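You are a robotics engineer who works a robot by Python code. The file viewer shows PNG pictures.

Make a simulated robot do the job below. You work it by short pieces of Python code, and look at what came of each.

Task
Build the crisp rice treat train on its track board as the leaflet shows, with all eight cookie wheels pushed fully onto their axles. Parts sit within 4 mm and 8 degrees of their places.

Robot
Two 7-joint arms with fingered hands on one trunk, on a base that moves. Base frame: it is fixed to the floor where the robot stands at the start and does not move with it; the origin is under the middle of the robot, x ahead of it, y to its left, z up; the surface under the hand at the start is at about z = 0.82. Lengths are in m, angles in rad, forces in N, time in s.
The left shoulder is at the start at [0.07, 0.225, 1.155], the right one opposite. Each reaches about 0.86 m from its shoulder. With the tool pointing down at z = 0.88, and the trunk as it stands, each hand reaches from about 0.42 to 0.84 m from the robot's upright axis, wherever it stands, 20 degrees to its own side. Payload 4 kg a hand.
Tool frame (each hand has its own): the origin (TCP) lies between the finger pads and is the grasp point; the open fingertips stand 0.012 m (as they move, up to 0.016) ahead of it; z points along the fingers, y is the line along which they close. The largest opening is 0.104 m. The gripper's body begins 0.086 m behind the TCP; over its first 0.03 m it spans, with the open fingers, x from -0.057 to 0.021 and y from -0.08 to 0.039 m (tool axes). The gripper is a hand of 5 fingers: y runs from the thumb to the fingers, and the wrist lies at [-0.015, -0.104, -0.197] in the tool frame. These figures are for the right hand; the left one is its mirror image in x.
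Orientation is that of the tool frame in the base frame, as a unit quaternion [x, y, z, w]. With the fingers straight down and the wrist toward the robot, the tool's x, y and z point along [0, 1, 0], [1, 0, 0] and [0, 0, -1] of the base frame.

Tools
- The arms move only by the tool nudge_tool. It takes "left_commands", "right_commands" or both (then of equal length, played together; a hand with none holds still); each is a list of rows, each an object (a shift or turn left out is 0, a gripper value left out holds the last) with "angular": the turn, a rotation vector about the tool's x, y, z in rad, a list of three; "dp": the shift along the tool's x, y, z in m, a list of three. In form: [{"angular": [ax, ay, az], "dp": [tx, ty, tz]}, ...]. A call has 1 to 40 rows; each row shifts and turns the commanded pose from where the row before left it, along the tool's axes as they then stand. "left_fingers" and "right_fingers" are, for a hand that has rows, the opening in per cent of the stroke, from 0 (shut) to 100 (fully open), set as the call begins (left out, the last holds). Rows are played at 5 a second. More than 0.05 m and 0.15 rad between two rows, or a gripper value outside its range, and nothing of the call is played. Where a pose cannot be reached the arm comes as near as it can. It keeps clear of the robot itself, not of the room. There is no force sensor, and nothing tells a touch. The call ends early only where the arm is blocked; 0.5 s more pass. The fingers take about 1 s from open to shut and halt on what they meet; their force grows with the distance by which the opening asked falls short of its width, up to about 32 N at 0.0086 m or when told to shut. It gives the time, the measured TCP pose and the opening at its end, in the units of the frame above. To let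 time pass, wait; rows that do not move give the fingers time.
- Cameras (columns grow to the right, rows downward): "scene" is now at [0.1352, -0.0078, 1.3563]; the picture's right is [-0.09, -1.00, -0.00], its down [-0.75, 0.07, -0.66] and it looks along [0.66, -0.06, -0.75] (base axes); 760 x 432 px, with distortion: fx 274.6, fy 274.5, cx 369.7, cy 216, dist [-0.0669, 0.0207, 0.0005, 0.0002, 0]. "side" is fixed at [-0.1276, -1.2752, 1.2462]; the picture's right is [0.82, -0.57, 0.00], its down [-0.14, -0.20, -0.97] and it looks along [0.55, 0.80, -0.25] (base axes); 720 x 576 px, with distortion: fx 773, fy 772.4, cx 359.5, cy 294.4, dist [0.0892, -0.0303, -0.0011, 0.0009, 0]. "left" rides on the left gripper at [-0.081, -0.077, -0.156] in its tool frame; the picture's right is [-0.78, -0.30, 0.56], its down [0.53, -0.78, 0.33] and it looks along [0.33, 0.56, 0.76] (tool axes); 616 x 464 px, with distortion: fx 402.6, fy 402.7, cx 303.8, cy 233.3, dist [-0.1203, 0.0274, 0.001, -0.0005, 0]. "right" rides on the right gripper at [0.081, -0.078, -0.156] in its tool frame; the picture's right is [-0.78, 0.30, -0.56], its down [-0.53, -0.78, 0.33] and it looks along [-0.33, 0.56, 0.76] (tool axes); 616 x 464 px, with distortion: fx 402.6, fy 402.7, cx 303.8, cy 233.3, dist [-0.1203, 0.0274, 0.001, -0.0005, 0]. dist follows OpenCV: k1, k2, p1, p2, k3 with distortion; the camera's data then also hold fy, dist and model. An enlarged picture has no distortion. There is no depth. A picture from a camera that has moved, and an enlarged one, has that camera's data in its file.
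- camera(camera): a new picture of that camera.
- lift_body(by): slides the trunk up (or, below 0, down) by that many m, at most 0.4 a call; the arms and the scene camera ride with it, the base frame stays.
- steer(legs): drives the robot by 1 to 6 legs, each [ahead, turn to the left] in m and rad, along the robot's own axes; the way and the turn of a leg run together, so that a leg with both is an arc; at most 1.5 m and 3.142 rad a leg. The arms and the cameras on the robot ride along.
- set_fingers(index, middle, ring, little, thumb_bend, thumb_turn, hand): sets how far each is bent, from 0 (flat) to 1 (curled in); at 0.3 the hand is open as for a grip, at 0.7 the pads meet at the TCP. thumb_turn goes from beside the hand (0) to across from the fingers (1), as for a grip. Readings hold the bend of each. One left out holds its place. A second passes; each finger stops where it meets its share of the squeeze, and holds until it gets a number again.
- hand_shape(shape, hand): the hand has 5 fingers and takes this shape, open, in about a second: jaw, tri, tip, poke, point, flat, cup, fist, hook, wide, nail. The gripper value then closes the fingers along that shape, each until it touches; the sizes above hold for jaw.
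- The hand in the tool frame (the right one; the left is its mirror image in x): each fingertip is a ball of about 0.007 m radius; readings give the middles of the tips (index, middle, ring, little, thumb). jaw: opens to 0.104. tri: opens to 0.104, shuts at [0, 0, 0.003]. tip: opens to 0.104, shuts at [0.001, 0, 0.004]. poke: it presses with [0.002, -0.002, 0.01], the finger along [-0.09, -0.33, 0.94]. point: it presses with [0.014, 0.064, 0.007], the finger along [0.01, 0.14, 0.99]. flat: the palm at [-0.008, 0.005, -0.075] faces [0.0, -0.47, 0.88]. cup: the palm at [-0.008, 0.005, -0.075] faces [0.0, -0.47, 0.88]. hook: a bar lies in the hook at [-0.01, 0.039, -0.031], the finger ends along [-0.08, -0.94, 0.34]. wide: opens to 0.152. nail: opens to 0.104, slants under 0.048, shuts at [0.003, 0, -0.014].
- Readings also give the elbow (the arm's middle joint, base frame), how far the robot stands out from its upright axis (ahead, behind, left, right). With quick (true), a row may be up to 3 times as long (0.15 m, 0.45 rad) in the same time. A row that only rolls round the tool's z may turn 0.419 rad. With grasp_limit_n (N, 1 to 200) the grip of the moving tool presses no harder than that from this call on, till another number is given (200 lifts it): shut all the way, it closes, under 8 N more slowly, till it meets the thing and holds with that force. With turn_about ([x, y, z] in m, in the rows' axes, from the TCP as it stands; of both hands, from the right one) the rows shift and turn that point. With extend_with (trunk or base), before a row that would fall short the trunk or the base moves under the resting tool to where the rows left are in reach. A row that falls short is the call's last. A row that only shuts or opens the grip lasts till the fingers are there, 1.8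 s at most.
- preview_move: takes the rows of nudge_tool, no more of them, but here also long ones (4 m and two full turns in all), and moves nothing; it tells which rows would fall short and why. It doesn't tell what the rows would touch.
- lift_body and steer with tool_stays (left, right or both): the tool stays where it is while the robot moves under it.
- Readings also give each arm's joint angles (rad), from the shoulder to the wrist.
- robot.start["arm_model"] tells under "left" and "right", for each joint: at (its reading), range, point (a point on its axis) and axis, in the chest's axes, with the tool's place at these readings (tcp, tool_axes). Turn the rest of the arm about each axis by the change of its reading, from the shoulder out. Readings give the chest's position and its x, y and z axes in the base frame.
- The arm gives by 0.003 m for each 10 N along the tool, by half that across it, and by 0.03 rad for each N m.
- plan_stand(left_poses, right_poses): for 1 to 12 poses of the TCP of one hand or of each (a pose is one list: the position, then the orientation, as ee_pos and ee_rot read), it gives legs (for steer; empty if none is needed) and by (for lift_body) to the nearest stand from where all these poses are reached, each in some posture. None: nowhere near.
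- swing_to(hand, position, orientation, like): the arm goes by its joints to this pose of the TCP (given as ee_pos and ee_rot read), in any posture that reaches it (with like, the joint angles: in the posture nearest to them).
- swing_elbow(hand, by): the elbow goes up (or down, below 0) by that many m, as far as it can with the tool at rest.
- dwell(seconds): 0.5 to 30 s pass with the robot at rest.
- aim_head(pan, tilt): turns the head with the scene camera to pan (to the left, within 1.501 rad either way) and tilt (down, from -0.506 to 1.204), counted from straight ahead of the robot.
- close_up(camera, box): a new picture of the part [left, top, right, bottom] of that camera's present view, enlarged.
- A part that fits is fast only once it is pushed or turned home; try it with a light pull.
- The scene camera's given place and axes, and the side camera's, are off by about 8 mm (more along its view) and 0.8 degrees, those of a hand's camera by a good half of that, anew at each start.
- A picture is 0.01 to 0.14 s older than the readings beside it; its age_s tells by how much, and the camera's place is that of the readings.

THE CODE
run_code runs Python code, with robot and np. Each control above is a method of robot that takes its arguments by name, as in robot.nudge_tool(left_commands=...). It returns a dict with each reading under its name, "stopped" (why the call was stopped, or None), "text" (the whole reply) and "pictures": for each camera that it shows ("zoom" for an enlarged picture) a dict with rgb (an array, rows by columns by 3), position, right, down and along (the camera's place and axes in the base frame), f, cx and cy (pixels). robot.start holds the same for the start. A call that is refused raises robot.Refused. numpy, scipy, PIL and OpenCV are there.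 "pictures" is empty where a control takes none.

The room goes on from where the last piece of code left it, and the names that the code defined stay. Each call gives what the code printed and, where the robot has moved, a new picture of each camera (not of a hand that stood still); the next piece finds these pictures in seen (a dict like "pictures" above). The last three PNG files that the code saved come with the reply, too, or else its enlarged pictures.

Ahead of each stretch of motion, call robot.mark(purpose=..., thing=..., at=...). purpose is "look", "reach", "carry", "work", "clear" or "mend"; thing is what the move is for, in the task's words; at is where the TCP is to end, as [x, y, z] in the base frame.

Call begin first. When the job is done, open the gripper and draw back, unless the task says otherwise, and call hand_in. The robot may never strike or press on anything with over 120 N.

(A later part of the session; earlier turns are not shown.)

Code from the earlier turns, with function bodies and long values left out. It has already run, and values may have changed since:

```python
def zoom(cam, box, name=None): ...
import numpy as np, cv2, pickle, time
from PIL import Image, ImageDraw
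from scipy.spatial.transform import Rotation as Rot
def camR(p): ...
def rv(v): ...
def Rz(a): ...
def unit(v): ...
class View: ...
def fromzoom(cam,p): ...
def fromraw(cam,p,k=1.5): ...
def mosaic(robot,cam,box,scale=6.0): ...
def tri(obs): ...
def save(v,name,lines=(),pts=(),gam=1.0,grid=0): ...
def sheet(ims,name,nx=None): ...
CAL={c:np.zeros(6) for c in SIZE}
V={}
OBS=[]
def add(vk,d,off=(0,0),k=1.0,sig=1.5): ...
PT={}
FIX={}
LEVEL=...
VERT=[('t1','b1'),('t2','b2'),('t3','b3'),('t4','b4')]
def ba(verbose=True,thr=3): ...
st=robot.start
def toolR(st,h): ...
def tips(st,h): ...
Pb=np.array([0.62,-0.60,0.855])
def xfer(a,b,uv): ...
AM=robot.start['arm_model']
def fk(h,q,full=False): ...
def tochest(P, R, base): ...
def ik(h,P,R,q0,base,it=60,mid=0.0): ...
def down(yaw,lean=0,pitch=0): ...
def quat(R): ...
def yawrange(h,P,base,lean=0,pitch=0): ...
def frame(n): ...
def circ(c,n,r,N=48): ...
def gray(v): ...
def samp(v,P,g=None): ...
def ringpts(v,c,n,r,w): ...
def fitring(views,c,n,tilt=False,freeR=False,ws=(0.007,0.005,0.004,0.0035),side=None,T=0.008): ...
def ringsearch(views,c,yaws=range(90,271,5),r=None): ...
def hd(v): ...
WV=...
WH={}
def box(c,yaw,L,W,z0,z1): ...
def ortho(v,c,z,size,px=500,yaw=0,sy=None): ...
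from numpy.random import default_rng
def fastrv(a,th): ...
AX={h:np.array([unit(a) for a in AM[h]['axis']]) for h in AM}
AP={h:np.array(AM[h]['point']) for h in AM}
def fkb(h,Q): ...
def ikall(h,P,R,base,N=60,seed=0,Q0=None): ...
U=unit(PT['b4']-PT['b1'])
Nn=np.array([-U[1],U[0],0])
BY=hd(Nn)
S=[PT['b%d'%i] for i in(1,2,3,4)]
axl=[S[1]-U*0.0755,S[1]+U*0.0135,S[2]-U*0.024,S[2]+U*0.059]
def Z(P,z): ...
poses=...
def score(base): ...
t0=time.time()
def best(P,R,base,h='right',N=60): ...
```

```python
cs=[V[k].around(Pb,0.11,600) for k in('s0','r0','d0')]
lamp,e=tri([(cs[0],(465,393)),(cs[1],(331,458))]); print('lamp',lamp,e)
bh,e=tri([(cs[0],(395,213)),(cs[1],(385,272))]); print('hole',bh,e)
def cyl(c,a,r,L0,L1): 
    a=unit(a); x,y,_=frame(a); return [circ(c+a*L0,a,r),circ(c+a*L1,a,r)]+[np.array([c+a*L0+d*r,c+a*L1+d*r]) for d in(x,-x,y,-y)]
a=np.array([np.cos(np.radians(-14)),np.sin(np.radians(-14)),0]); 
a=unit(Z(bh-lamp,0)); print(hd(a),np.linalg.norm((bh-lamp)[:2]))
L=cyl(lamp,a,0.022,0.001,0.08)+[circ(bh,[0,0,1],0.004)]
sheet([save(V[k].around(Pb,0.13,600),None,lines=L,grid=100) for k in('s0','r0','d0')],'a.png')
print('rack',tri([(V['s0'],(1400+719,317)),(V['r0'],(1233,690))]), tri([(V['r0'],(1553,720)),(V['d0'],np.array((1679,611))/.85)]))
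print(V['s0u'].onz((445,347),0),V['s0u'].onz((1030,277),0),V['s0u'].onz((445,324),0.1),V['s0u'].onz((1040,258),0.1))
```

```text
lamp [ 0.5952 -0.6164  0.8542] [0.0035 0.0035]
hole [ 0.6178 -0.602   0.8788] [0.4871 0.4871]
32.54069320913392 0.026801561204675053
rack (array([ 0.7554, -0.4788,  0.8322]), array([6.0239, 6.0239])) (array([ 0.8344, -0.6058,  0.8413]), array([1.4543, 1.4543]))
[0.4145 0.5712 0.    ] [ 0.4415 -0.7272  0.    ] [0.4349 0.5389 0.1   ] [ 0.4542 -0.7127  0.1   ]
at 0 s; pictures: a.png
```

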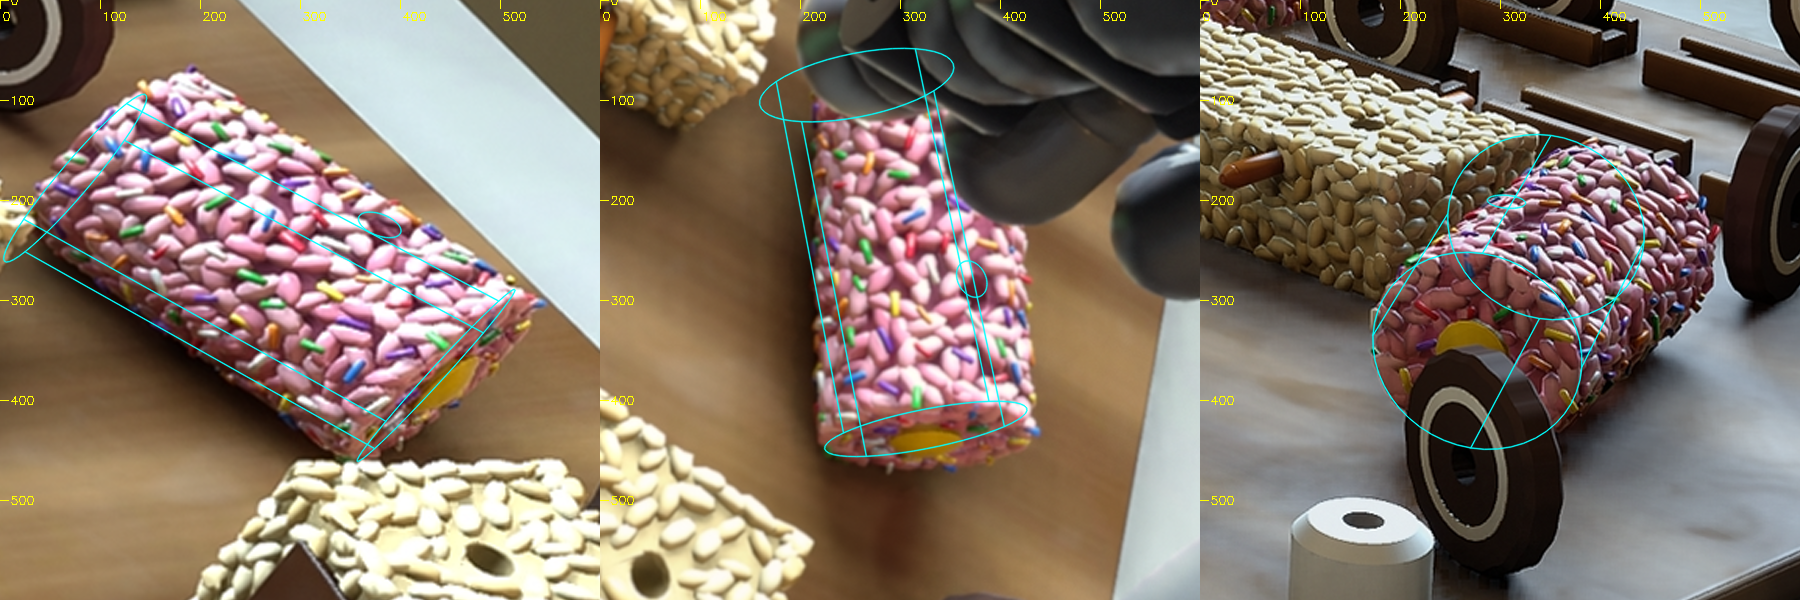

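```python
KEYS=['clock','right_ee_pos','right_ee_rot','right_width','right_joint angles','right_elbow']
def show(r,extra=()):
    global st
    st=r
    print('stopped:',r['stopped'],{k:r[k] for k in list(KEYS)+list(extra) if k in r})
robot.mark(purpose='reach',thing='tan engine chassis (stand from which tray and track board are both in reach)',at=[0.65,0.07,1.21])
r=robot.lift_body(by=0.095); show(r,['chest position'])
r=robot.steer(legs=[[0.182,1.4]]); show(r,['robot x, y, heading','chest position','chest axes'])
print(r['text'])
```

```text
stopped: None {'clock': 1.7, 'right_ee_pos': [0.4001, -0.4607, 1.2106], 'right_ee_rot': [0.707, 0.707, -0.001, 0.0], 'right_width': 0.1036, 'right_joint angles': [0.229, 1.281, 0.59, 2.028, 1.396, -1.824, 0.293], 'right_elbow': [0.1058, -0.5433, 1.1718], 'chest position': [0.0011, -0.0005, 1.2493]}
stopped: None {'clock': 5.7, 'right_ee_pos': [0.6484, 0.4277, 1.2102], 'right_ee_rot': [0.081, 0.997, 0.0, -0.001], 'right_width': 0.1036, 'right_joint angles': [0.23, 1.285, 0.586, 2.025, 1.398, -1.82, 0.295], 'right_elbow': [0.6823, 0.1217, 1.1708], 'robot x, y, heading': [0.1273, 0.1088, 1.411], 'chest position': [0.1281, 0.1069, 1.2482], 'chest axes': [[0.1618, 0.9868, 0.0003], [-0.9868, 0.1618, 0.0008], [0.0007, -0.0005, 1.0]]}
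clock: 5.7
left_ee_pos: [0.23, 0.642, 1.2482]
left_ee_rot: [0.081, 0.997, 0.0, -0.001]
left_width: 0.1035
left_shape: jaw
left_bend: [0.3, 0.3, 0.3, 0.3, 0.3, 0.97]
left_fingertips: [[-0.0064, 0.0578, 0.0035], [0.0108, 0.0586, 0.0043], [0.0278, 0.0594, -0.0007], [0.0432, 0.0575, -0.0199], [0.0001, -0.0592, 0.0016]]
left_joint angles: [1.997, 0.278, -1.494, 1.602, -1.782, 1.592, -1.827]
left_elbow: [-0.1098, 0.5132, 1.3843]
right_ee_pos: [0.6484, 0.4277, 1.2102]
right_ee_rot: [0.081, 0.997, 0.0, -0.001]
right_width: 0.1036
right_shape: jaw
right_bend: [0.3, 0.3, 0.3, 0.3, 0.3, 0.97]
right_fingertips: [[0.0056, 0.0575, 0.0033], [-0.011, 0.0594, 0.0043], [-0.028, 0.0593, -0.0003], [-0.0426, 0.0566, -0.0189], [-0.001, -0.0586, 0.0022]]
right_joint angles: [0.23, 1.285, 0.586, 2.025, 1.398, -1.82, 0.295]
right_elbow: [0.6823, 0.1217, 1.1708]
trunk travel left (down, up): [-0.744, 0.196]
robot x, y, heading: [0.1273, 0.1088, 1.411]
stands out: [0.62, 0.27, 0.357, 0.614]
chest position: [0.1281, 0.1069, 1.2482]
chest axes: [[0.1618, 0.9868, 0.0003], [-0.9868, 0.1618, 0.0008], [0.0007, -0.0005, 1.0]]
head pan, tilt: [-0.089, 0.846]
at 6 s; pictures: scene, right, left, side
```

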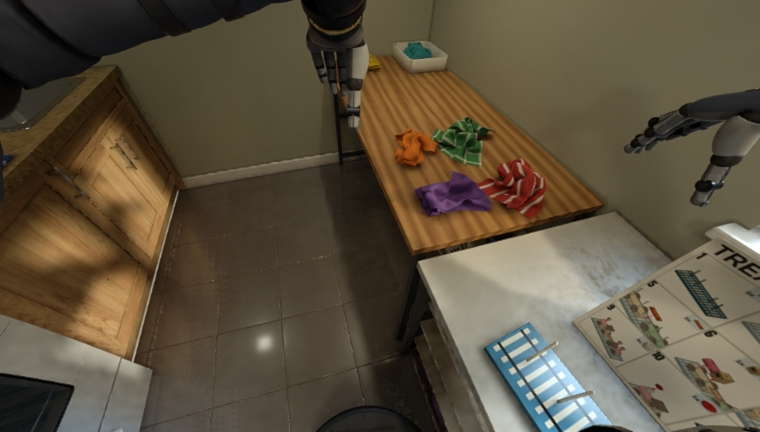

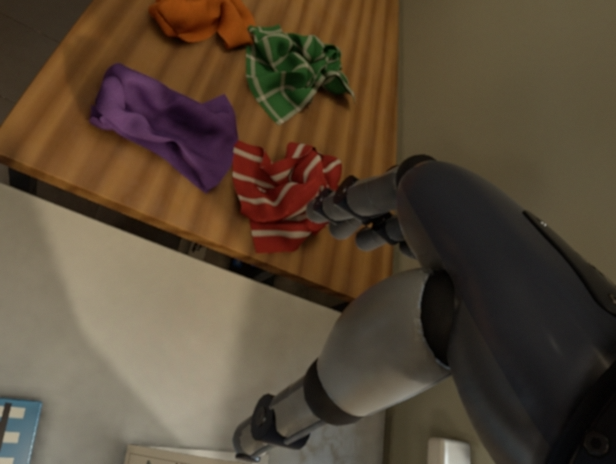

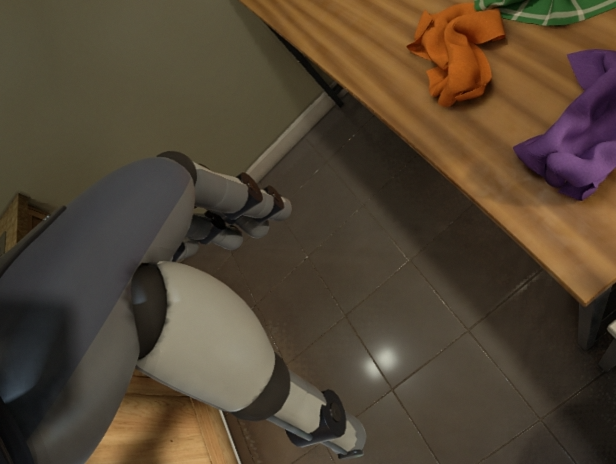

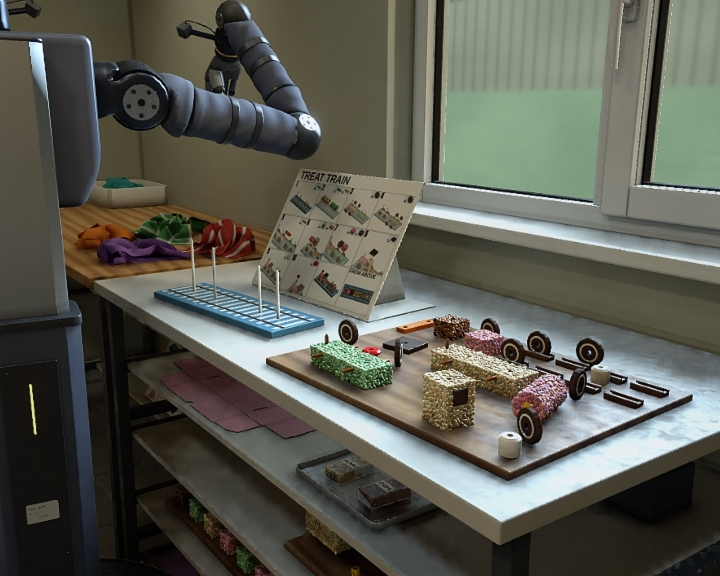

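```python
r=robot.steer(legs=[[-0.258,-0.19]]); show(r,['robot x, y, heading','chest position','chest axes','left_ee_pos','left_elbow'])
robot.mark(purpose='look',thing='track board and parts tray',at=r['right_ee_pos'])
r=robot.aim_head(pan=-1.15,tilt=0.9); show(r)
```

```text
stopped: None {'clock': 8.2, 'right_ee_pos': [0.6321, 0.0695, 1.2105], 'right_ee_rot': [0.175, 0.985, 0.0, 0.0], 'right_width': 0.1033, 'right_joint angles': [0.23, 1.285, 0.585, 2.025, 1.398, -1.82, 0.295], 'right_elbow': [0.61, -0.2396, 1.1729], 'robot x, y, heading': [0.0597, -0.1459, 1.215], 'chest position': [0.0618, -0.1462, 1.2479], 'chest axes': [[0.3447, 0.9387, -0.0006], [-0.9387, 0.3447, 0.0002], [0.0004, 0.0005, 1.0]], 'left_ee_pos': [0.261, 0.3612, 1.2457], 'left_elbow': [-0.0925, 0.2953, 1.3873]}
stopped: None {'clock': 9.9, 'right_ee_pos': [0.6318, 0.0693, 1.2106], 'right_ee_rot': [0.175, 0.985, 0.0, 0.0], 'right_width': 0.1033, 'right_joint angles': [0.23, 1.285, 0.585, 2.026, 1.398, -1.82, 0.295], 'right_elbow': [0.61, -0.2396, 1.1729]}
at 10 s; pictures: scene, right, left, side
```

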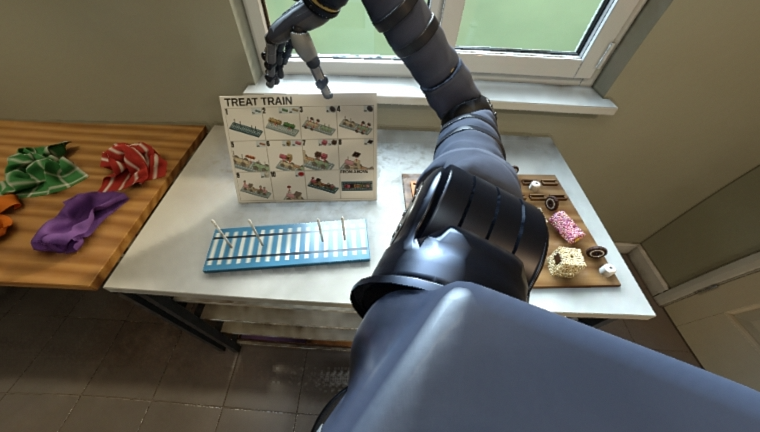

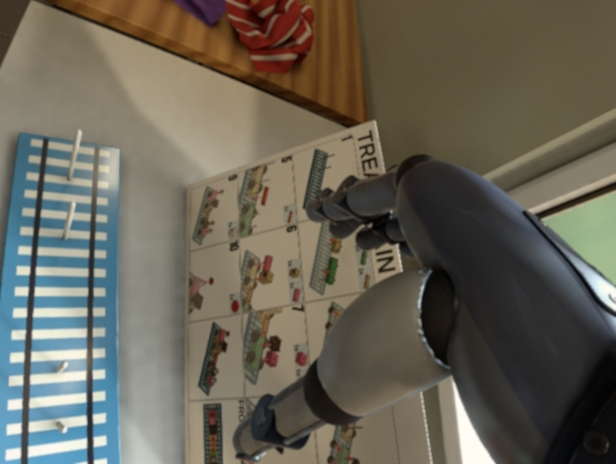

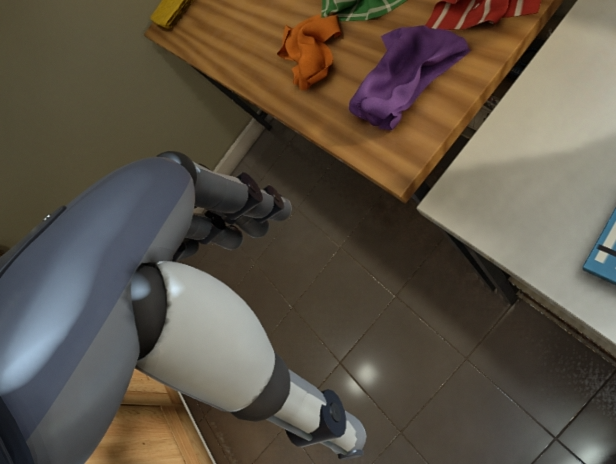

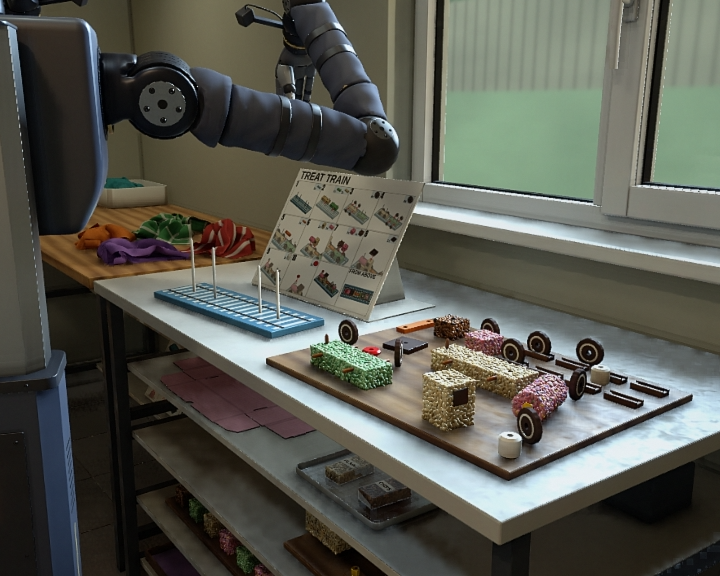

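```python
lib5=r'''
import scipy.sparse as sp, scipy.sparse.linalg as spl
FEAT={}
def patch(v,P,n,size,res):
    a,b,_=frame(n); m=int(round(size/res/2)); s=np.arange(-m,m+1)*res
    G=P+s[None,:,None]*a+s[:,None,None]*b; p,R=v.pose()
    if ((P-p)@R)[2]<0.03: return None,a,b
    q=v.proj(G).astype(np.float32); h,w=v.rgb.shape[:2]
    if q[...,0].min()<0 or q[...,1].min()<0 or q[...,0].max()>w-1 or q[...,1].max()>h-1: return None,a,b
    x0,y0=int(q[...,0].min()),int(q[...,1].min()); x1,y1=int(q[...,0].max())+2,int(q[...,1].max())+2
    g=gray(v)[y0:y1,x0:x1]; k=np.linalg.norm(q[0,0]-q[0,-1])/(2*m)
    if k>1.3: g=cv2.GaussianBlur(g,(0,0),0.4*k)
    return cv2.GaussianBlur(cv2.remap(g,q[...,0]-x0,q[...,1]-y0,cv2.INTER_LINEAR),(0,0),1.2),a,b
def match(v,ref,P,n,size=0.016,search=0.005,res=0.0002):
    d=unit(v.pose()[0]-P)
    if d@n<0.2: return None
    A,a,b=patch(ref,P,n,size,res); B,_,_=patch(v,P,n,size+2*search,res)
    if A is None or B is None or B.std()<3: return None
    C=cv2.matchTemplate(B,A,cv2.TM_CCOEFF_NORMED); j,i=np.unravel_index(C.argmax(),C.shape)
    if min(i,j)<1 or i>C.shape[1]-2 or j>C.shape[0]-2: return None
    di=0.5*(C[j,i-1]-C[j,i+1])/(C[j,i-1]-2*C[j,i]+C[j,i+1]); dj=0.5*(C[j-1,i]-C[j+1,i])/(C[j-1,i]-2*C[j,i]+C[j+1,i])
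    c=(C.shape[0]-1)/2
    return P+a*(i+di-c)*res+b*(j+dj-c)*res,C[j,i]
def newfeats(tag,rk,P0,n,ax,la,lb,N,md=0.015,size=0.016):
    v=V[rk]; ax=unit(ax); b=np.cross(n,ax); res=0.0004
    X,Y=np.meshgrid(np.arange(-la/2,la/2,res),np.arange(-lb/2,lb/2,res)); G=P0+X[...,None]*ax+Y[...,None]*b
    q=v.proj(G).astype(np.float32); im=cv2.remap(gray(v),q[...,0],q[...,1],cv2.INTER_LINEAR)
    C=cv2.goodFeaturesToTrack(im,N,0.02,md/res,blockSize=15,mask=cv2.erode((im>2).astype(np.uint8),np.ones((41,41),np.uint8)))
    for k,c in enumerate(C[:,0].astype(int)):
        nm='%s%d'%(tag,k); PT[nm]=G[c[1],c[0]].copy(); FEAT[nm]=(rk,np.array(n,float),size); OBS.append((rk,nm,v.proj(PT[nm]),0.7))
    return ['%s%d'%(tag,k) for k in range(len(C))]
def track(vk,thr=0.85,search=0.005,names=None):
    v=V[vk]; c=0
    for nm in (names or FEAT):
        rk,n,size=FEAT[nm]
        if rk==vk: continue
        uv=[o[2] for o in OBS if o[0]==rk and o[1]==nm][0]; P=V[rk].onplane(uv,PT[nm],n)
        m=match(v,V[rk],P,n,size,search)
        if m and m[1]>thr:
            p,R=v.pose(); px=v.f*0.00015/np.linalg.norm(P-p)
            OBS[:]=[o for o in OBS if not(o[0]==vk and o[1]==nm)]; OBS.append((vk,nm,v.proj(m[0]),max(0.7,px))); c+=1
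    return c
def skew(v): return np.array([[0,-v[2],v[1]],[v[2],0,-v[0]],[-v[1],v[0],0]])
def ba(verbose=True,it=8,thr=5):
    names=sorted({o[1] for o in OBS}-set(FIX)); cams=list(CAL); vks=sorted({o[0] for o in OBS})
    for n in names:
        if n not in PT:
            ob=[(V[o[0]],o[2]) for o in OBS if o[1]==n]; PT[n]=tri(ob)[0] if len(ob)>1 else ob[0][0].onz(ob[0][1],0.84)
    ic={c:6*i for i,c in enumerate(cams)}; iv={k:24+6*i for i,k in enumerate(vks)}; n0=24+6*len(vks); ip={n:n0+3*i for i,n in enumerate(names)}; N=n0+3*len(names)
    for _ in range(it):
        I=[];J=[];X=[];r=[]; out=[]; E={}
        def row(cols,vals,e): k=len(r); I.extend([k]*len(cols)); J.extend(cols); X.extend(vals); r.append(e)
        ps={k:V[k].pose() for k in vks}
        for k,n,uv,s in OBS:
            v=V[k]; p,R=ps[k]; q=((FIX[n] if n in FIX else PT[n])-p)@R
            e=(np.array([v.f*q[0]/q[2]+v.cx,v.f*q[1]/q[2]+v.cy])-uv)/s; L=np.linalg.norm(e); w=1/np.sqrt(1+(L/2.5)**2)
            E.setdefault(k,[]).append(L)
            if L>thr: out.append((k,n,round(L,1)))
            D=v.f/q[2]/s*w*np.array([[1,0,-q[0]/q[2]],[0,1,-q[1]/q[2]]]); Jc=np.c_[-D@R.T@v.R0,D@skew(q)]; Jp=D@R.T
            for a in range(2):
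                cols=list(range(ic[v.cam],ic[v.cam]+6))+list(range(iv[k],iv[k]+6)); vals=list(Jc[a])*2
                if n not in FIX: cols+=list(range(ip[n],ip[n]+3)); vals+=list(Jp[a])
                row(cols,vals,e[a]*w)
        for k in vks:
            s={'side':(1e-5,1e-5),'scene':(4e-4,1e-3)}.get(V[k].cam,(4e-4,1.2e-3))
            for a in range(6): row([iv[k]+a],[1/s[a//3]],V[k].d[a]/s[a//3])
        for c in cams:
            s=(0.006,0.010) if c in('scene','side') else (0.0035,0.007)
            for a in range(6): row([ic[c]+a],[1/s[a//3]],CAL[c][a]/s[a//3])
        for L in LEVEL:
            L=[n for n in L if n in ip]
            for a,b in zip(L,L[1:]): row([ip[L[0]]+2,ip[b]+2],[1/5e-4,-1/5e-4],(PT[L[0]][2]-PT[b][2])/5e-4)
        for a,b in VERT:
            for j in range(2): row([ip[a]+j,ip[b]+j],[1/4e-4,-1/4e-4],(PT[a][j]-PT[b][j])/4e-4)
        A=sp.csr_matrix((X,(I,J)),shape=(len(r),N)); r=np.array(r); H=(A.T@A+sp.eye(N)*1e2).tocsc(); dx=-spl.spsolve(H,A.T@r)
        for c in cams: CAL[c]=CAL[c]+dx[ic[c]:ic[c]+6]
        for k in vks: V[k].d=V[k].d+dx[iv[k]:iv[k]+6]
        for n in names: PT[n]=PT[n]+dx[ip[n]:ip[n]+3]
    if verbose:
        lu=spl.splu(H)
        def sd(i): e=np.zeros(N); e[i]=1; return np.sqrt(lu.solve(e)[i])*1000
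        for c in cams: print(c,np.round(CAL[c]*1000,1),'+-',np.round([sd(ic[c]+a) for a in range(6)],1))
        print({k:(len(e),round(float(np.median(e)),1)) for k,e in E.items()},'outliers',len(out))
        for n in('b1','b4','mC'): print(n,PT[n],np.round([sd(ip[n]+a) for a in range(3)],2))
        for k in vks[-0:]:
            if np.abs(V[k].d/np.array([4e-4]*3+[1.2e-3]*3)).max()>2: print('  big d',k,np.round(V[k].d*1000,1))
'''
open('lib5.py','w').write(lib5); exec(lib5)
V['r1']=mosaic(robot,'right',[0,110,390,464],4)
V['s1']=mosaic(robot,'scene',[195,85,385,280],6)
V['s1t']=mosaic(robot,'scene',[510,160,640,295],6)
V['d1']=mosaic(robot,'side',[145,160,435,345],6)
for k in V: V[k].d=V[k].d.copy()
bc=(PT['bFL']+PT['bNR'])/2; up=np.array([0,0,1.])
fb=newfeats('B','r1',bc,up,U,0.42,0.125,60,0.018); LEVEL[0]+=fb
lBL=V['s0'].onz((405,551),0.826); lBR=V['s0'].onz((1331,436),0.826); lTR=np.array([0.8787,-0.0599,1.078]); ln=unit(np.cross(lBR-lBL,lTR-lBR)); ln*=np.sign(ln[2]); print(ln)
fl=newfeats('F','s1',(lBL+lTR)/2,ln,lBR-lBL,0.39,0.27,50,0.03,0.024)
for k in('s0','d0','l0','r1','s1','d1'): print(k,track(k))
ba()
```

```text
[-0.8341 -0.0824  0.5454]
s0 78
d0 61
l0 51
r1 31
s1 46
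d1 66
scene [-4.9 -2.2  2.7  0.3  3.8 -4.6] +- [0.7 0.7 0.6 1.3 1.3 1.2]
side [ 0.9  0.6  3.5  2.6 -2.  -3.3] +- [1.4 0.9 1.7 0.8 1.3 0.9]
left [ 4.   2.8 -0.2  6.5  0.8  1.7] +- [0.8 0.8 0.6 1.8 1.8 1.6]
right [ 2.4 -0.9 -0.4 -0.3  0.7 10.4] +- [0.7 0.6 0.6 1.3 1.5 1.4]
{'s0': (147, 0.3), 'r0': (34, 0.3), 'd0': (101, 0.2), 'l0': (76, 0.2), 'r1': (91, 0.2), 's1': (96, 0.2), 'd1': (66, 0.2)} outliers 3
b1 [0.5134 0.2959 0.8366] [1.14 0.92 0.68]
b4 [0.5609 0.0015 0.8364] [0.78 0.57 0.79]
mC [ 0.5099 -0.668   0.858 ] [0.76 0.88 0.7 ]
at 10 s; pictures: 141_zoom.png, 142_zoom.png, 143_zoom.png
```

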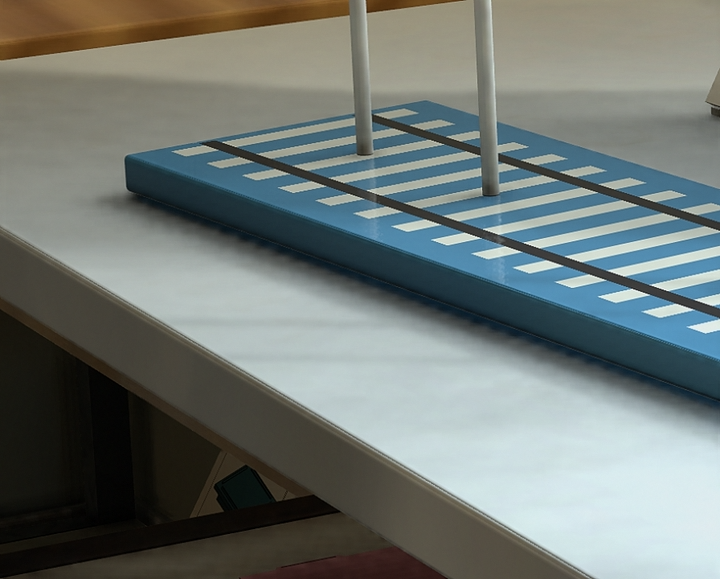

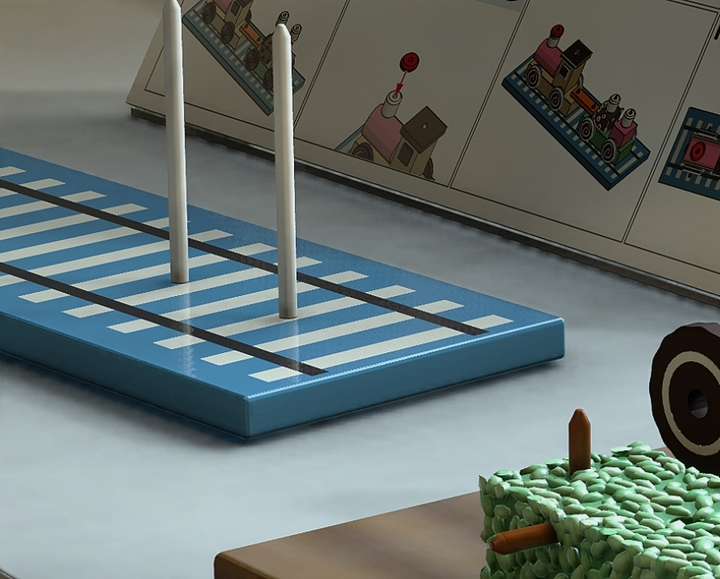

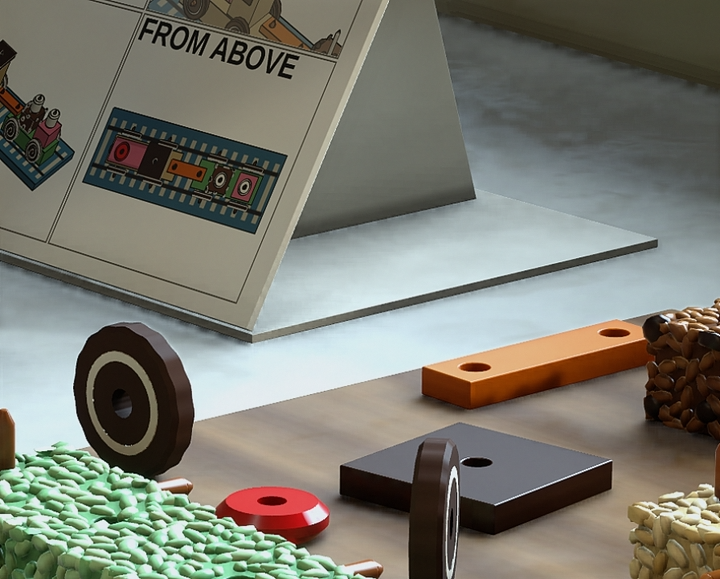

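```python
def stickL(i):
    t=PT['t%d'%i]; b=PT['b%d'%i]; return [circ(t,up,0.001),circ(t-[0,0,0.004],up,0.003),circ(b,up,0.003)]
ims=[]
for k in('r1','s1','d1'):
    for n in ('t1','t2','t3','t4','b1','b2','b3','b4'): ims.append(save(V[k].around(PT[n],0.02,200),None,lines=stickL(int(n[1]))))
sheet(ims,'a.png',8)
lib6=r'''
CMD={}
def par2(p): return np.array(p[:3],float),down(*p[3:6])
def topar(P,R,yawnear=0):
    M=np.array([[0,1,0],[1,0,0],[0,0,-1.]]).T@R   # = Rz(-yaw) Ry(lean) Rx(pitch)
    a=Rot.from_matrix(M).as_euler('ZYX',degrees=True); y=-a[0]; y+=360*np.round((yawnear-y)/360)
    return np.r_[P,y,a[1],a[2]]
def meas(h='right',s=None):
    s=s or st; return np.array(s[h+'_ee_pos']),Rot.from_quat(s[h+'_ee_rot']).as_matrix()
def plan(p0,wps,v=0.04,w=0.14,blend=0.04,ease=True):
    """dense path through the waypoints (x,y,z,yaw,lean,pitch[,speed]) with rounded corners -> list of params, one per row"""
    W=[np.array(p0[:6],float)]+[np.array(p[:6],float) for p in wps]; sp_=[(p[6] if len(p)>6 else v) for p in wps]
    def cost(a,b,vv):
        d=b-a; tl=np.radians(np.hypot(d[4],d[5])); al=np.radians(np.linalg.norm(d[3:]))
        return max(np.linalg.norm(d[:3])/vv,al/w,1e-6)
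    pts=[W[0]]; spd=[]
    for i in range(1,len(W)):
        if i<len(W)-1 and blend>0:
            a,b,c=W[i-1],W[i],W[i+1]; f0=min(0.5,blend/max(np.linalg.norm((b-a)[:3]),1e-6)); f1=min(0.5,blend/max(np.linalg.norm((c-b)[:3]),1e-6))
            A=b+(a-b)*f0; C=b+(c-b)*f1; pts.append(A); spd.append(sp_[i-1])
            for t in np.linspace(0,1,9)[1:]: pts.append((1-t)**2*A+2*t*(1-t)*b+t*t*C); spd.append(sp_[i-1]*(1-t)+sp_[i]*t)
        else: pts.append(W[i]); spd.append(sp_[i-1])
    T=np.r_[0,np.cumsum([cost(a,b,s) for a,b,s in zip(pts,pts[1:],spd)])]; pts=np.array(pts)
    if ease and T[-1]>2.5:
        n=int(np.ceil(T[-1]+1.3)); st_=np.ones(n); st_[0]=0.5; st_[-1]=0.4; st_[-2]=0.8
    else: n=max(1,int(np.ceil(T[-1]-1e-3))); st_=np.ones(n)
    ts=np.cumsum(st_)/st_.sum()*T[-1]
    return [np.array([np.interp(t,T,pts[:,j]) for j in range(6)]) for t in ts]
def rows(p0,path):
    P,R=par2(p0); out=[]
    for p in path:
        P2,R2=par2(p); out.append({'dp':(R.T@(P2-P)).tolist(),'angular':Rot.from_matrix(R.T@R2).as_rotvec().tolist()}); P,R=P2,R2
    return out
def prev(wps,h='right',**k):
    rw=rows(CMD[h],plan(CMD[h],wps,**k)); r=robot.preview_move(**{h+'_commands':rw[:40]}); print(len(rw),'rows:',r['text'][:700]); return r
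def report(r,h='right'):
    global st
    st=r; P,R=meas(h); Pc,Rc=par2(CMD[h])
    print('t',r['clock'],'stop',r['stopped'],h,'pos',P,'err mm',np.round((P-Pc)*1000,1),'rot err deg',np.round(np.degrees(Rot.from_matrix(R@Rc.T).as_rotvec()),1),'w',r[h+'_width'],'\n   q',r[h+'_joint angles'],'elbow',r[h+'_elbow'],'chest z',r['chest position'][2])
    extra=[l for l in r['text'].split('\n') if not any(l.startswith(x) for x in('clock','left_','right_','trunk travel','robot x','stands out','chest','head pan','at '))]
    if extra: print('   NOTE',extra)
def go(wps,h='right',fingers=None,limit=None,hold=0,left=None,**k):
    path=plan(CMD[h],wps,**k); path+= [path[-1]]*hold; kw={}
    if left is not None:
        lp=plan(CMD['left'],left); n=max(len(lp),len(path)); lp+=[lp[-1]]*(n-len(lp)); path+=[path[-1]]*(n-len(path)); kw['left_commands']=rows(CMD['left'],lp); CMD['left']=lp[-1]
    while path:
        part,path=path[:40],path[40:]; kw[h+'_commands']=rows(CMD[h],part)
        if fingers is not None: kw[h+'_fingers']=float(fingers)
        if limit is not None: kw['grasp_limit_n']=limit
        r=robot.nudge_tool(**kw); CMD[h]=part[-1].copy(); report(r,h); kw={}
        if r['stopped']: break
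    return r
def grip(pc,limit=None,h='right'):
    kw={h+'_commands':[{'dp':[0,0,0]}],h+'_fingers':float(pc)}
    if limit: kw['grasp_limit_n']=limit
    r=robot.nudge_tool(**kw); report(r,h); print('   tips',r[h+'_fingertips'],'bend',r[h+'_bend']); return r
def base(): 
    a=st['chest axes'][0]; c=st['chest position']; return (c[0],c[1],np.arctan2(a[1],a[0]),c[2])
def pc(w): return 100*w/0.104
def blank(): Image.fromarray(np.zeros((8,8,3),np.uint8)).save('z.png')
'''
open('lib6.py','w').write(lib6); exec(lib6)
CMD['right']=topar(*meas('right')); CMD['left']=topar(*meas('left')); print(CMD, base())
for n in('e1','e2','ep','g1','g2','gp'): print(n,PT[n])
r=prev([[0.66,-0.35,1.08,20,0,0],[0.66,-0.455,0.95,4.2,0,0],[0.66,-0.455,0.857,4.2,0,0]])
print({k:v for k,v in r.items() if k not in('text',)})
```

```text
{'right': array([ 0.6318,  0.0693,  1.2106, 69.8513,  0.    ,  0.    ]), 'left': array([ 0.2608,  0.361 ,  1.2459, 69.9642,  0.0199, -0.1128])} (0.0616, -0.1466, np.float64(1.2190010355376986), 1.2479)
e1 [ 0.6577 -0.4338  0.8624]
e2 [ 0.6633 -0.5157  0.8624]
ep [ 0.6541 -0.3861  0.8798]
g1 [ 0.5099 -0.3087  0.8625]
g2 [ 0.5108 -0.3666  0.8624]
gp [ 0.5087 -0.2588  0.8798]
19 rows: every row is in reach
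right fingertips at the last pose, as now bent (base frame): [[0.717, -0.444, 0.855], [0.719, -0.461, 0.854], [0.72, -0.478, 0.858], [0.719, -0.493, 0.877], [0.601, -0.458, 0.856]]
{'stopped': None, 'every row is in reach': '', 'right fingertips at the last pose, as now bent (base frame)': [[0.717, -0.444, 0.855], [0.719, -0.461, 0.854], [0.72, -0.478, 0.858], [0.719, -0.493, 0.877], [0.601, -0.458, 0.856]], 'pictures': {}}
at 10 s; pictures: scene, side, a.png
```

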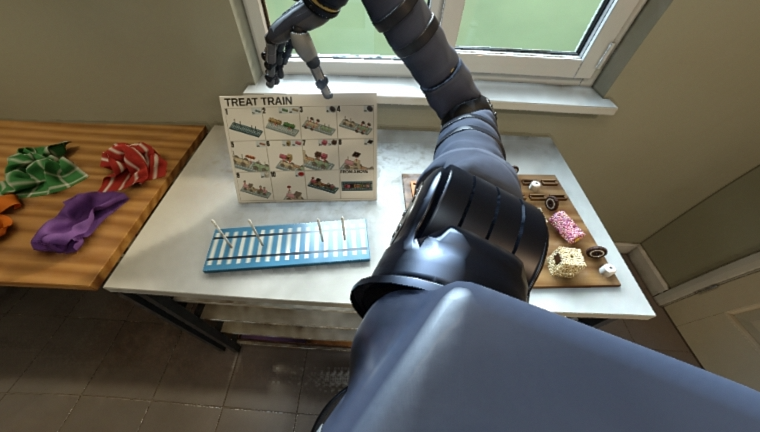

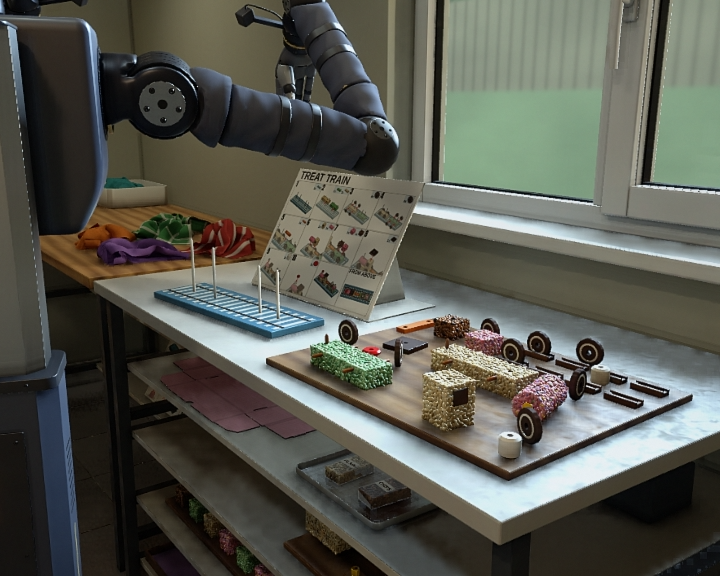

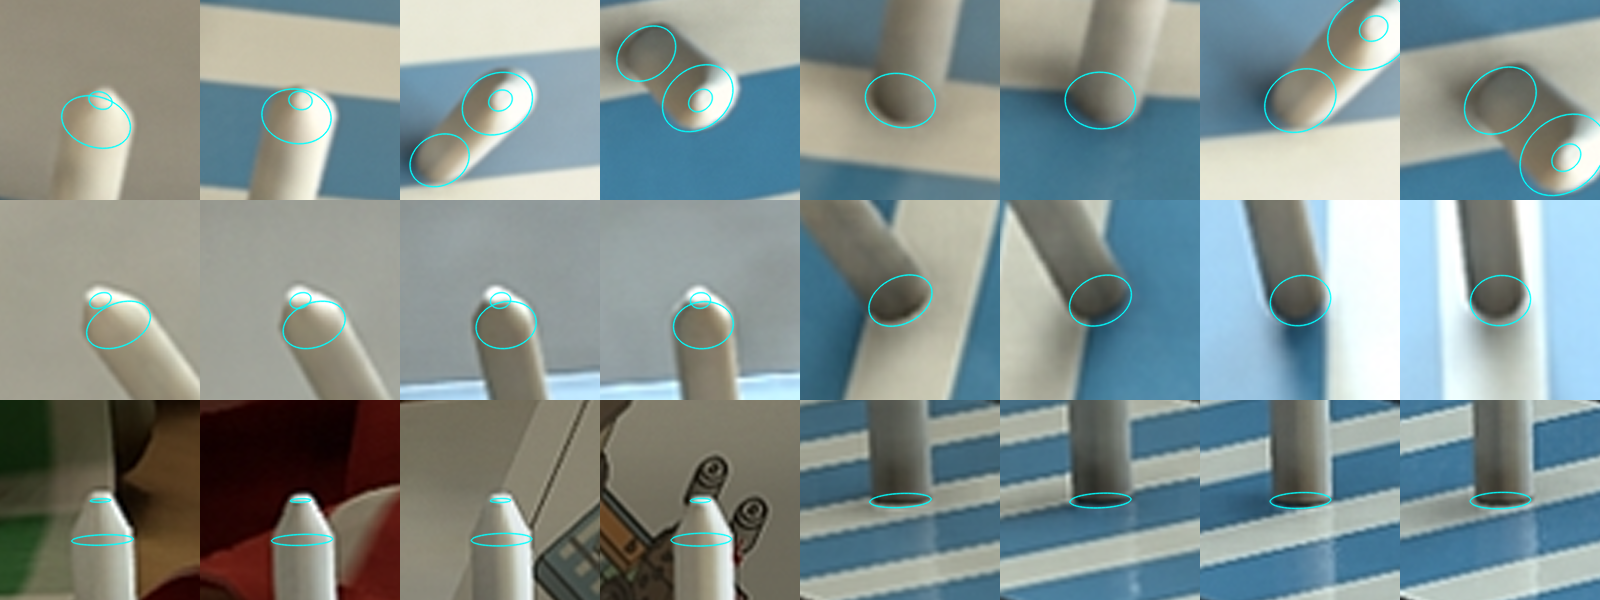

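```python
ue=unit(Z(PT['e2']-PT['e1'],0)); ye=hd(ue)+90; G=PT['e1']+ue*0.0215; print(ye,G)
robot.mark(purpose='reach',thing='tan engine chassis',at=[G[0],G[1],0.8555])
r=go([[G[0],G[1]+0.03,1.03,ye+8,0,0],[G[0],G[1],0.92,ye,0,0]],fingers=pc(0.068),v=0.045,blend=0.1)
V['r2']=mosaic(robot,'right',[0,0,400,464],3)
save(V['r2'],'a.png',pts=[PT[n] for n in('e1','e2','ep','pink','mA','eNL','eFL','eNR','eFR','cab','g2')]+list(tips(st,'right')),grid=100)
```

```text
3.9397412258750677 [ 0.6592 -0.4552  0.8624]
t 13.5 stop None right pos [ 0.6599 -0.4539  0.9183] err mm [ 0.7  1.3 -1.7] rot err deg [-0.1 -0.1  0.2] w 0.0659 
   q [-0.651, 0.145, 1.834, 1.791, 0.909, -1.417, -0.372] elbow [0.2897, -0.3696, 0.9972] chest z 1.2484
   NOTE ["right joints allow a turn about the tool's z of: [3.84, -2.269]"]
at 13 s; pictures: scene, right, side, a.png
```

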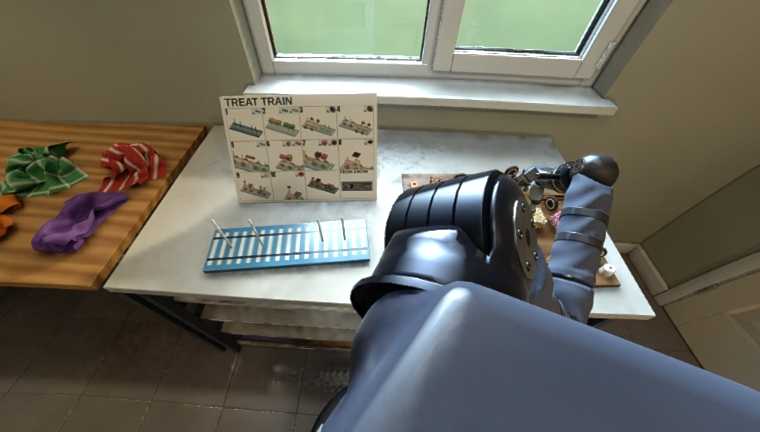

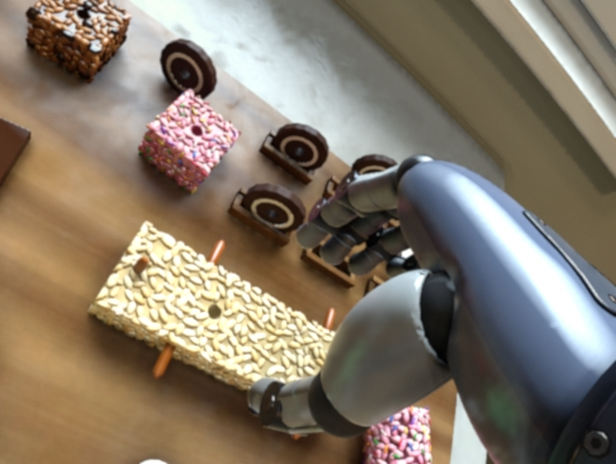

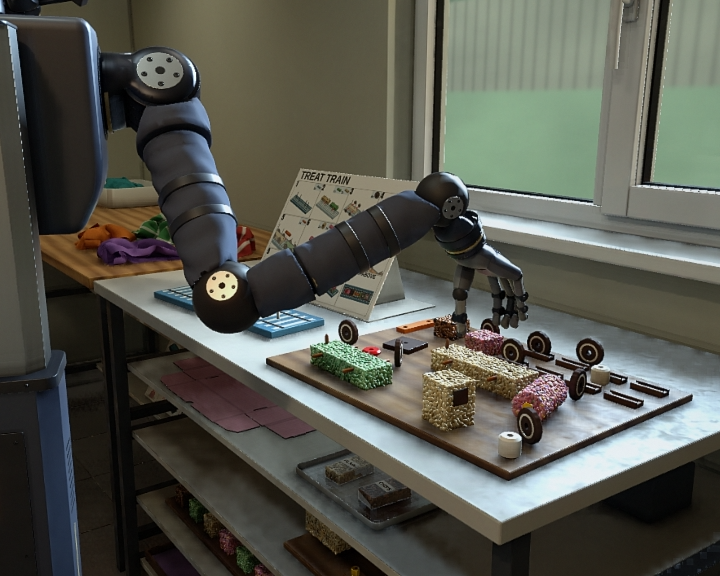

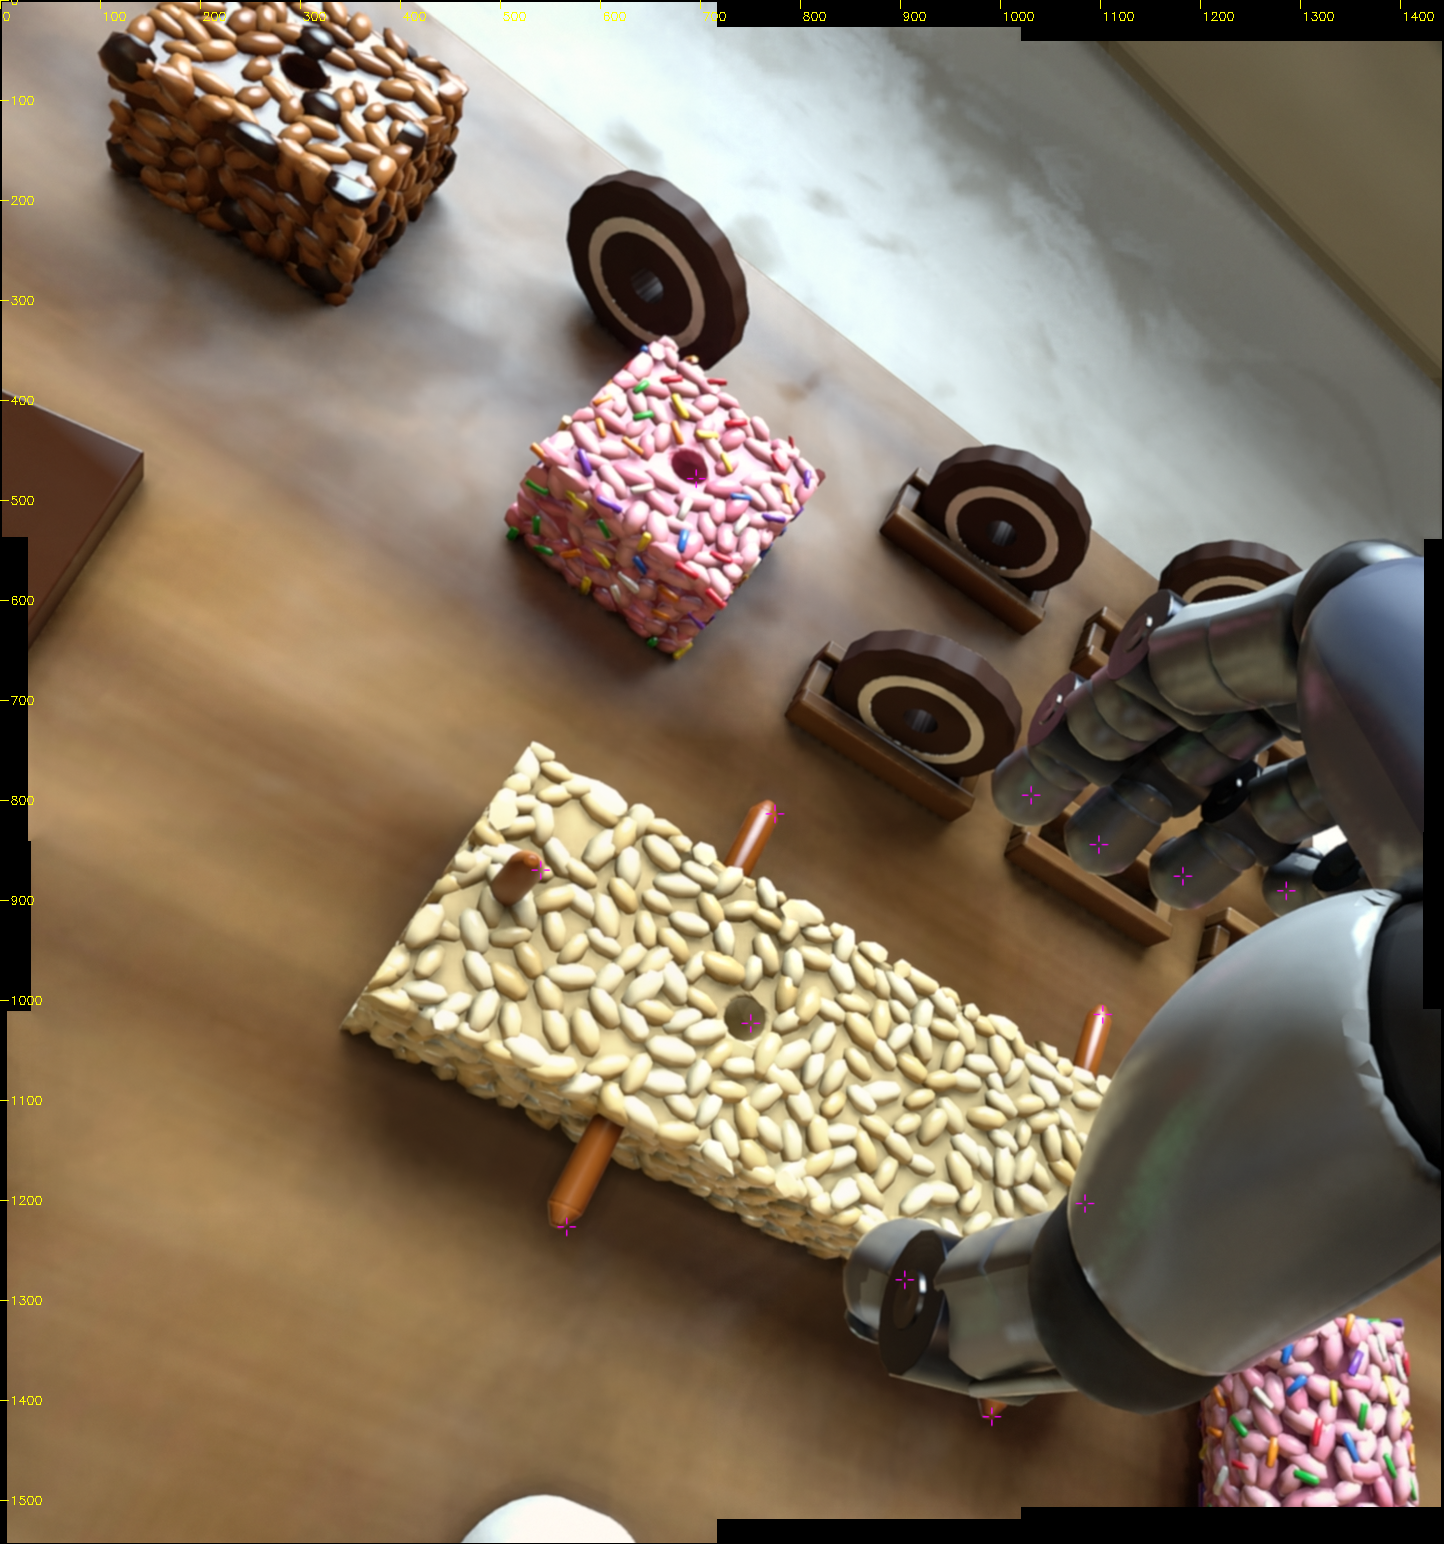

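```python
def mkfeat(nm,rk,P,n,size):
    PT[nm]=np.array(P,float); FEAT[nm]=(rk,np.array(n,float),size); OBS.append((rk,nm,V[rk].proj(PT[nm]),0.7))
for w,ks in WV.items():
    vs=[V[k] for k in ks]+([V['d0']] if w=='W7' else [])
    c,n,r_,cnt,m=fitring(vs,*WH[w],side=[0,1] if w=='W7' else None); WH[w]=(c,n); mkfeat('f'+w,'s0',c,n,0.03)
for n in('pink','choc','cab','e1','e2','g1','g2'): mkfeat('f'+n,'r0',PT[n],up,0.022)
for n in('roof','red','cpF','cpN','mA','mB'): mkfeat('f'+n,'r0',PT[n],up,0.012)
mkfeat('fe3','r0',PT['e1']-ue*0.025+[0.01,0,0],up,0.02); mkfeat('fe4','r0',PT['e1']+ue*0.03,up,0.02); mkfeat('fe5','r0',PT['e1']-ue*0.02-[0.012,0,0],up,0.016)
TF=[n for n in FEAT if n[0]=='f']
for k in('s0','r0','d0','l0','r2','s1t'): print(k,track(k,0.75,0.004,TF))
add('r2',dict(e1=(745,1017),ep=(531,859),eFL=(768,803),eFR=(1102,1008),eNL=(559,1219),pink=(688,466),choc=(304,69),rNR=(142,454)),sig=2)
ba()
r=robot.camera(camera='right'); print({k:v for k,v in r.items() if k!='pictures'}); print(V['r2'].pos0, V['r2'].d*1000, r['pictures']['right']['position'])
def sim(q,p0,path,h='right',b=None,sub=4,Wt=np.ones(7)):
    b=b or base(); q=np.array(q,float); out=[]; lim=np.array(AM[h]['range'])
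    for p in path:
        for t in np.arange(1,sub+1)/sub:
            P,R=tochest(*par2(p0+(p-p0)*t),b)
            for _ in range(3):
                pp,rr,A,O=fk(h,q,True); e=np.r_[P-pp,0.3*Rot.from_matrix(R@rr.T).as_rotvec()]; J=np.r_[np.cross(A,pp-O).T,0.3*A.T]
                q=np.clip(q+Wt*(J.T@np.linalg.solve((J*Wt)@J.T+1e-4*np.eye(6),e)),lim[:,0],lim[:,1])
        p0=p; out.append((q.copy(),O[3]@Rz(b[2]).T+[b[0],b[1],b[3]],np.linalg.norm(e)))
    return out
p0=np.array([0.6318,0.0693,1.2106,69.85,0,0]); o=sim([0.23,1.285,0.585,2.026,1.398,-1.82,0.295],p0,plan(p0,[[G[0],G[1]+0.03,1.03,ye+8,0,0],[G[0],G[1],0.92,ye,0,0]],v=0.045,blend=0.1)); print(o[-1])
blank()
```

```text
s0 16
r0 5
d0 11
l0 4
r2 8
s1t 4
scene [-5.  -2.4  3.6  0.3  4.1 -4.7] +- [0.7 0.6 0.6 1.1 1.2 1.1]
side [ 0.8  0.1  6.5  2.7 -2.2 -3.5] +- [1.3 0.9 1.4 0.7 1.2 0.8]
left [4.  2.9 0.1 6.6 0.9 1.5] +- [0.7 0.7 0.6 1.7 1.7 1.5]
right [ 2.5 -0.5  0.5 -0.4 -0.1 10.5] +- [0.6 0.5 0.5 1.2 1.3 1.2]
{'s0': (171, 0.3), 'r0': (55, 0.3), 'd0': (112, 0.2), 'l0': (80, 0.2), 'r1': (91, 0.2), 's1': (96, 0.2), 'd1': (66, 0.2), 'r2': (16, 0.4), 's1t': (4, 0.1)} outliers 4
b1 [0.5133 0.295  0.8373] [1.08 0.84 0.62]
b4 [0.5608 0.0013 0.8371] [0.74 0.55 0.74]
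mC [ 0.5099 -0.6668  0.8588] [0.72 0.82 0.64]
{'stopped': None, 'text': 'taken', 'taken': ''}
[ 0.5759 -0.3771  1.0753] [ 0.0634  0.4132  0.632  -1.3035  0.5777 -0.4428] [ 0.5759 -0.3771  1.0753]
(array([-0.5317,  0.1879,  1.9282,  1.7911,  0.8187, -1.528 , -0.4564]), array([ 0.3136, -0.3444,  0.9756]), np.float64(7.414957172728498e-08))
at 13 s; pictures: z.png
```

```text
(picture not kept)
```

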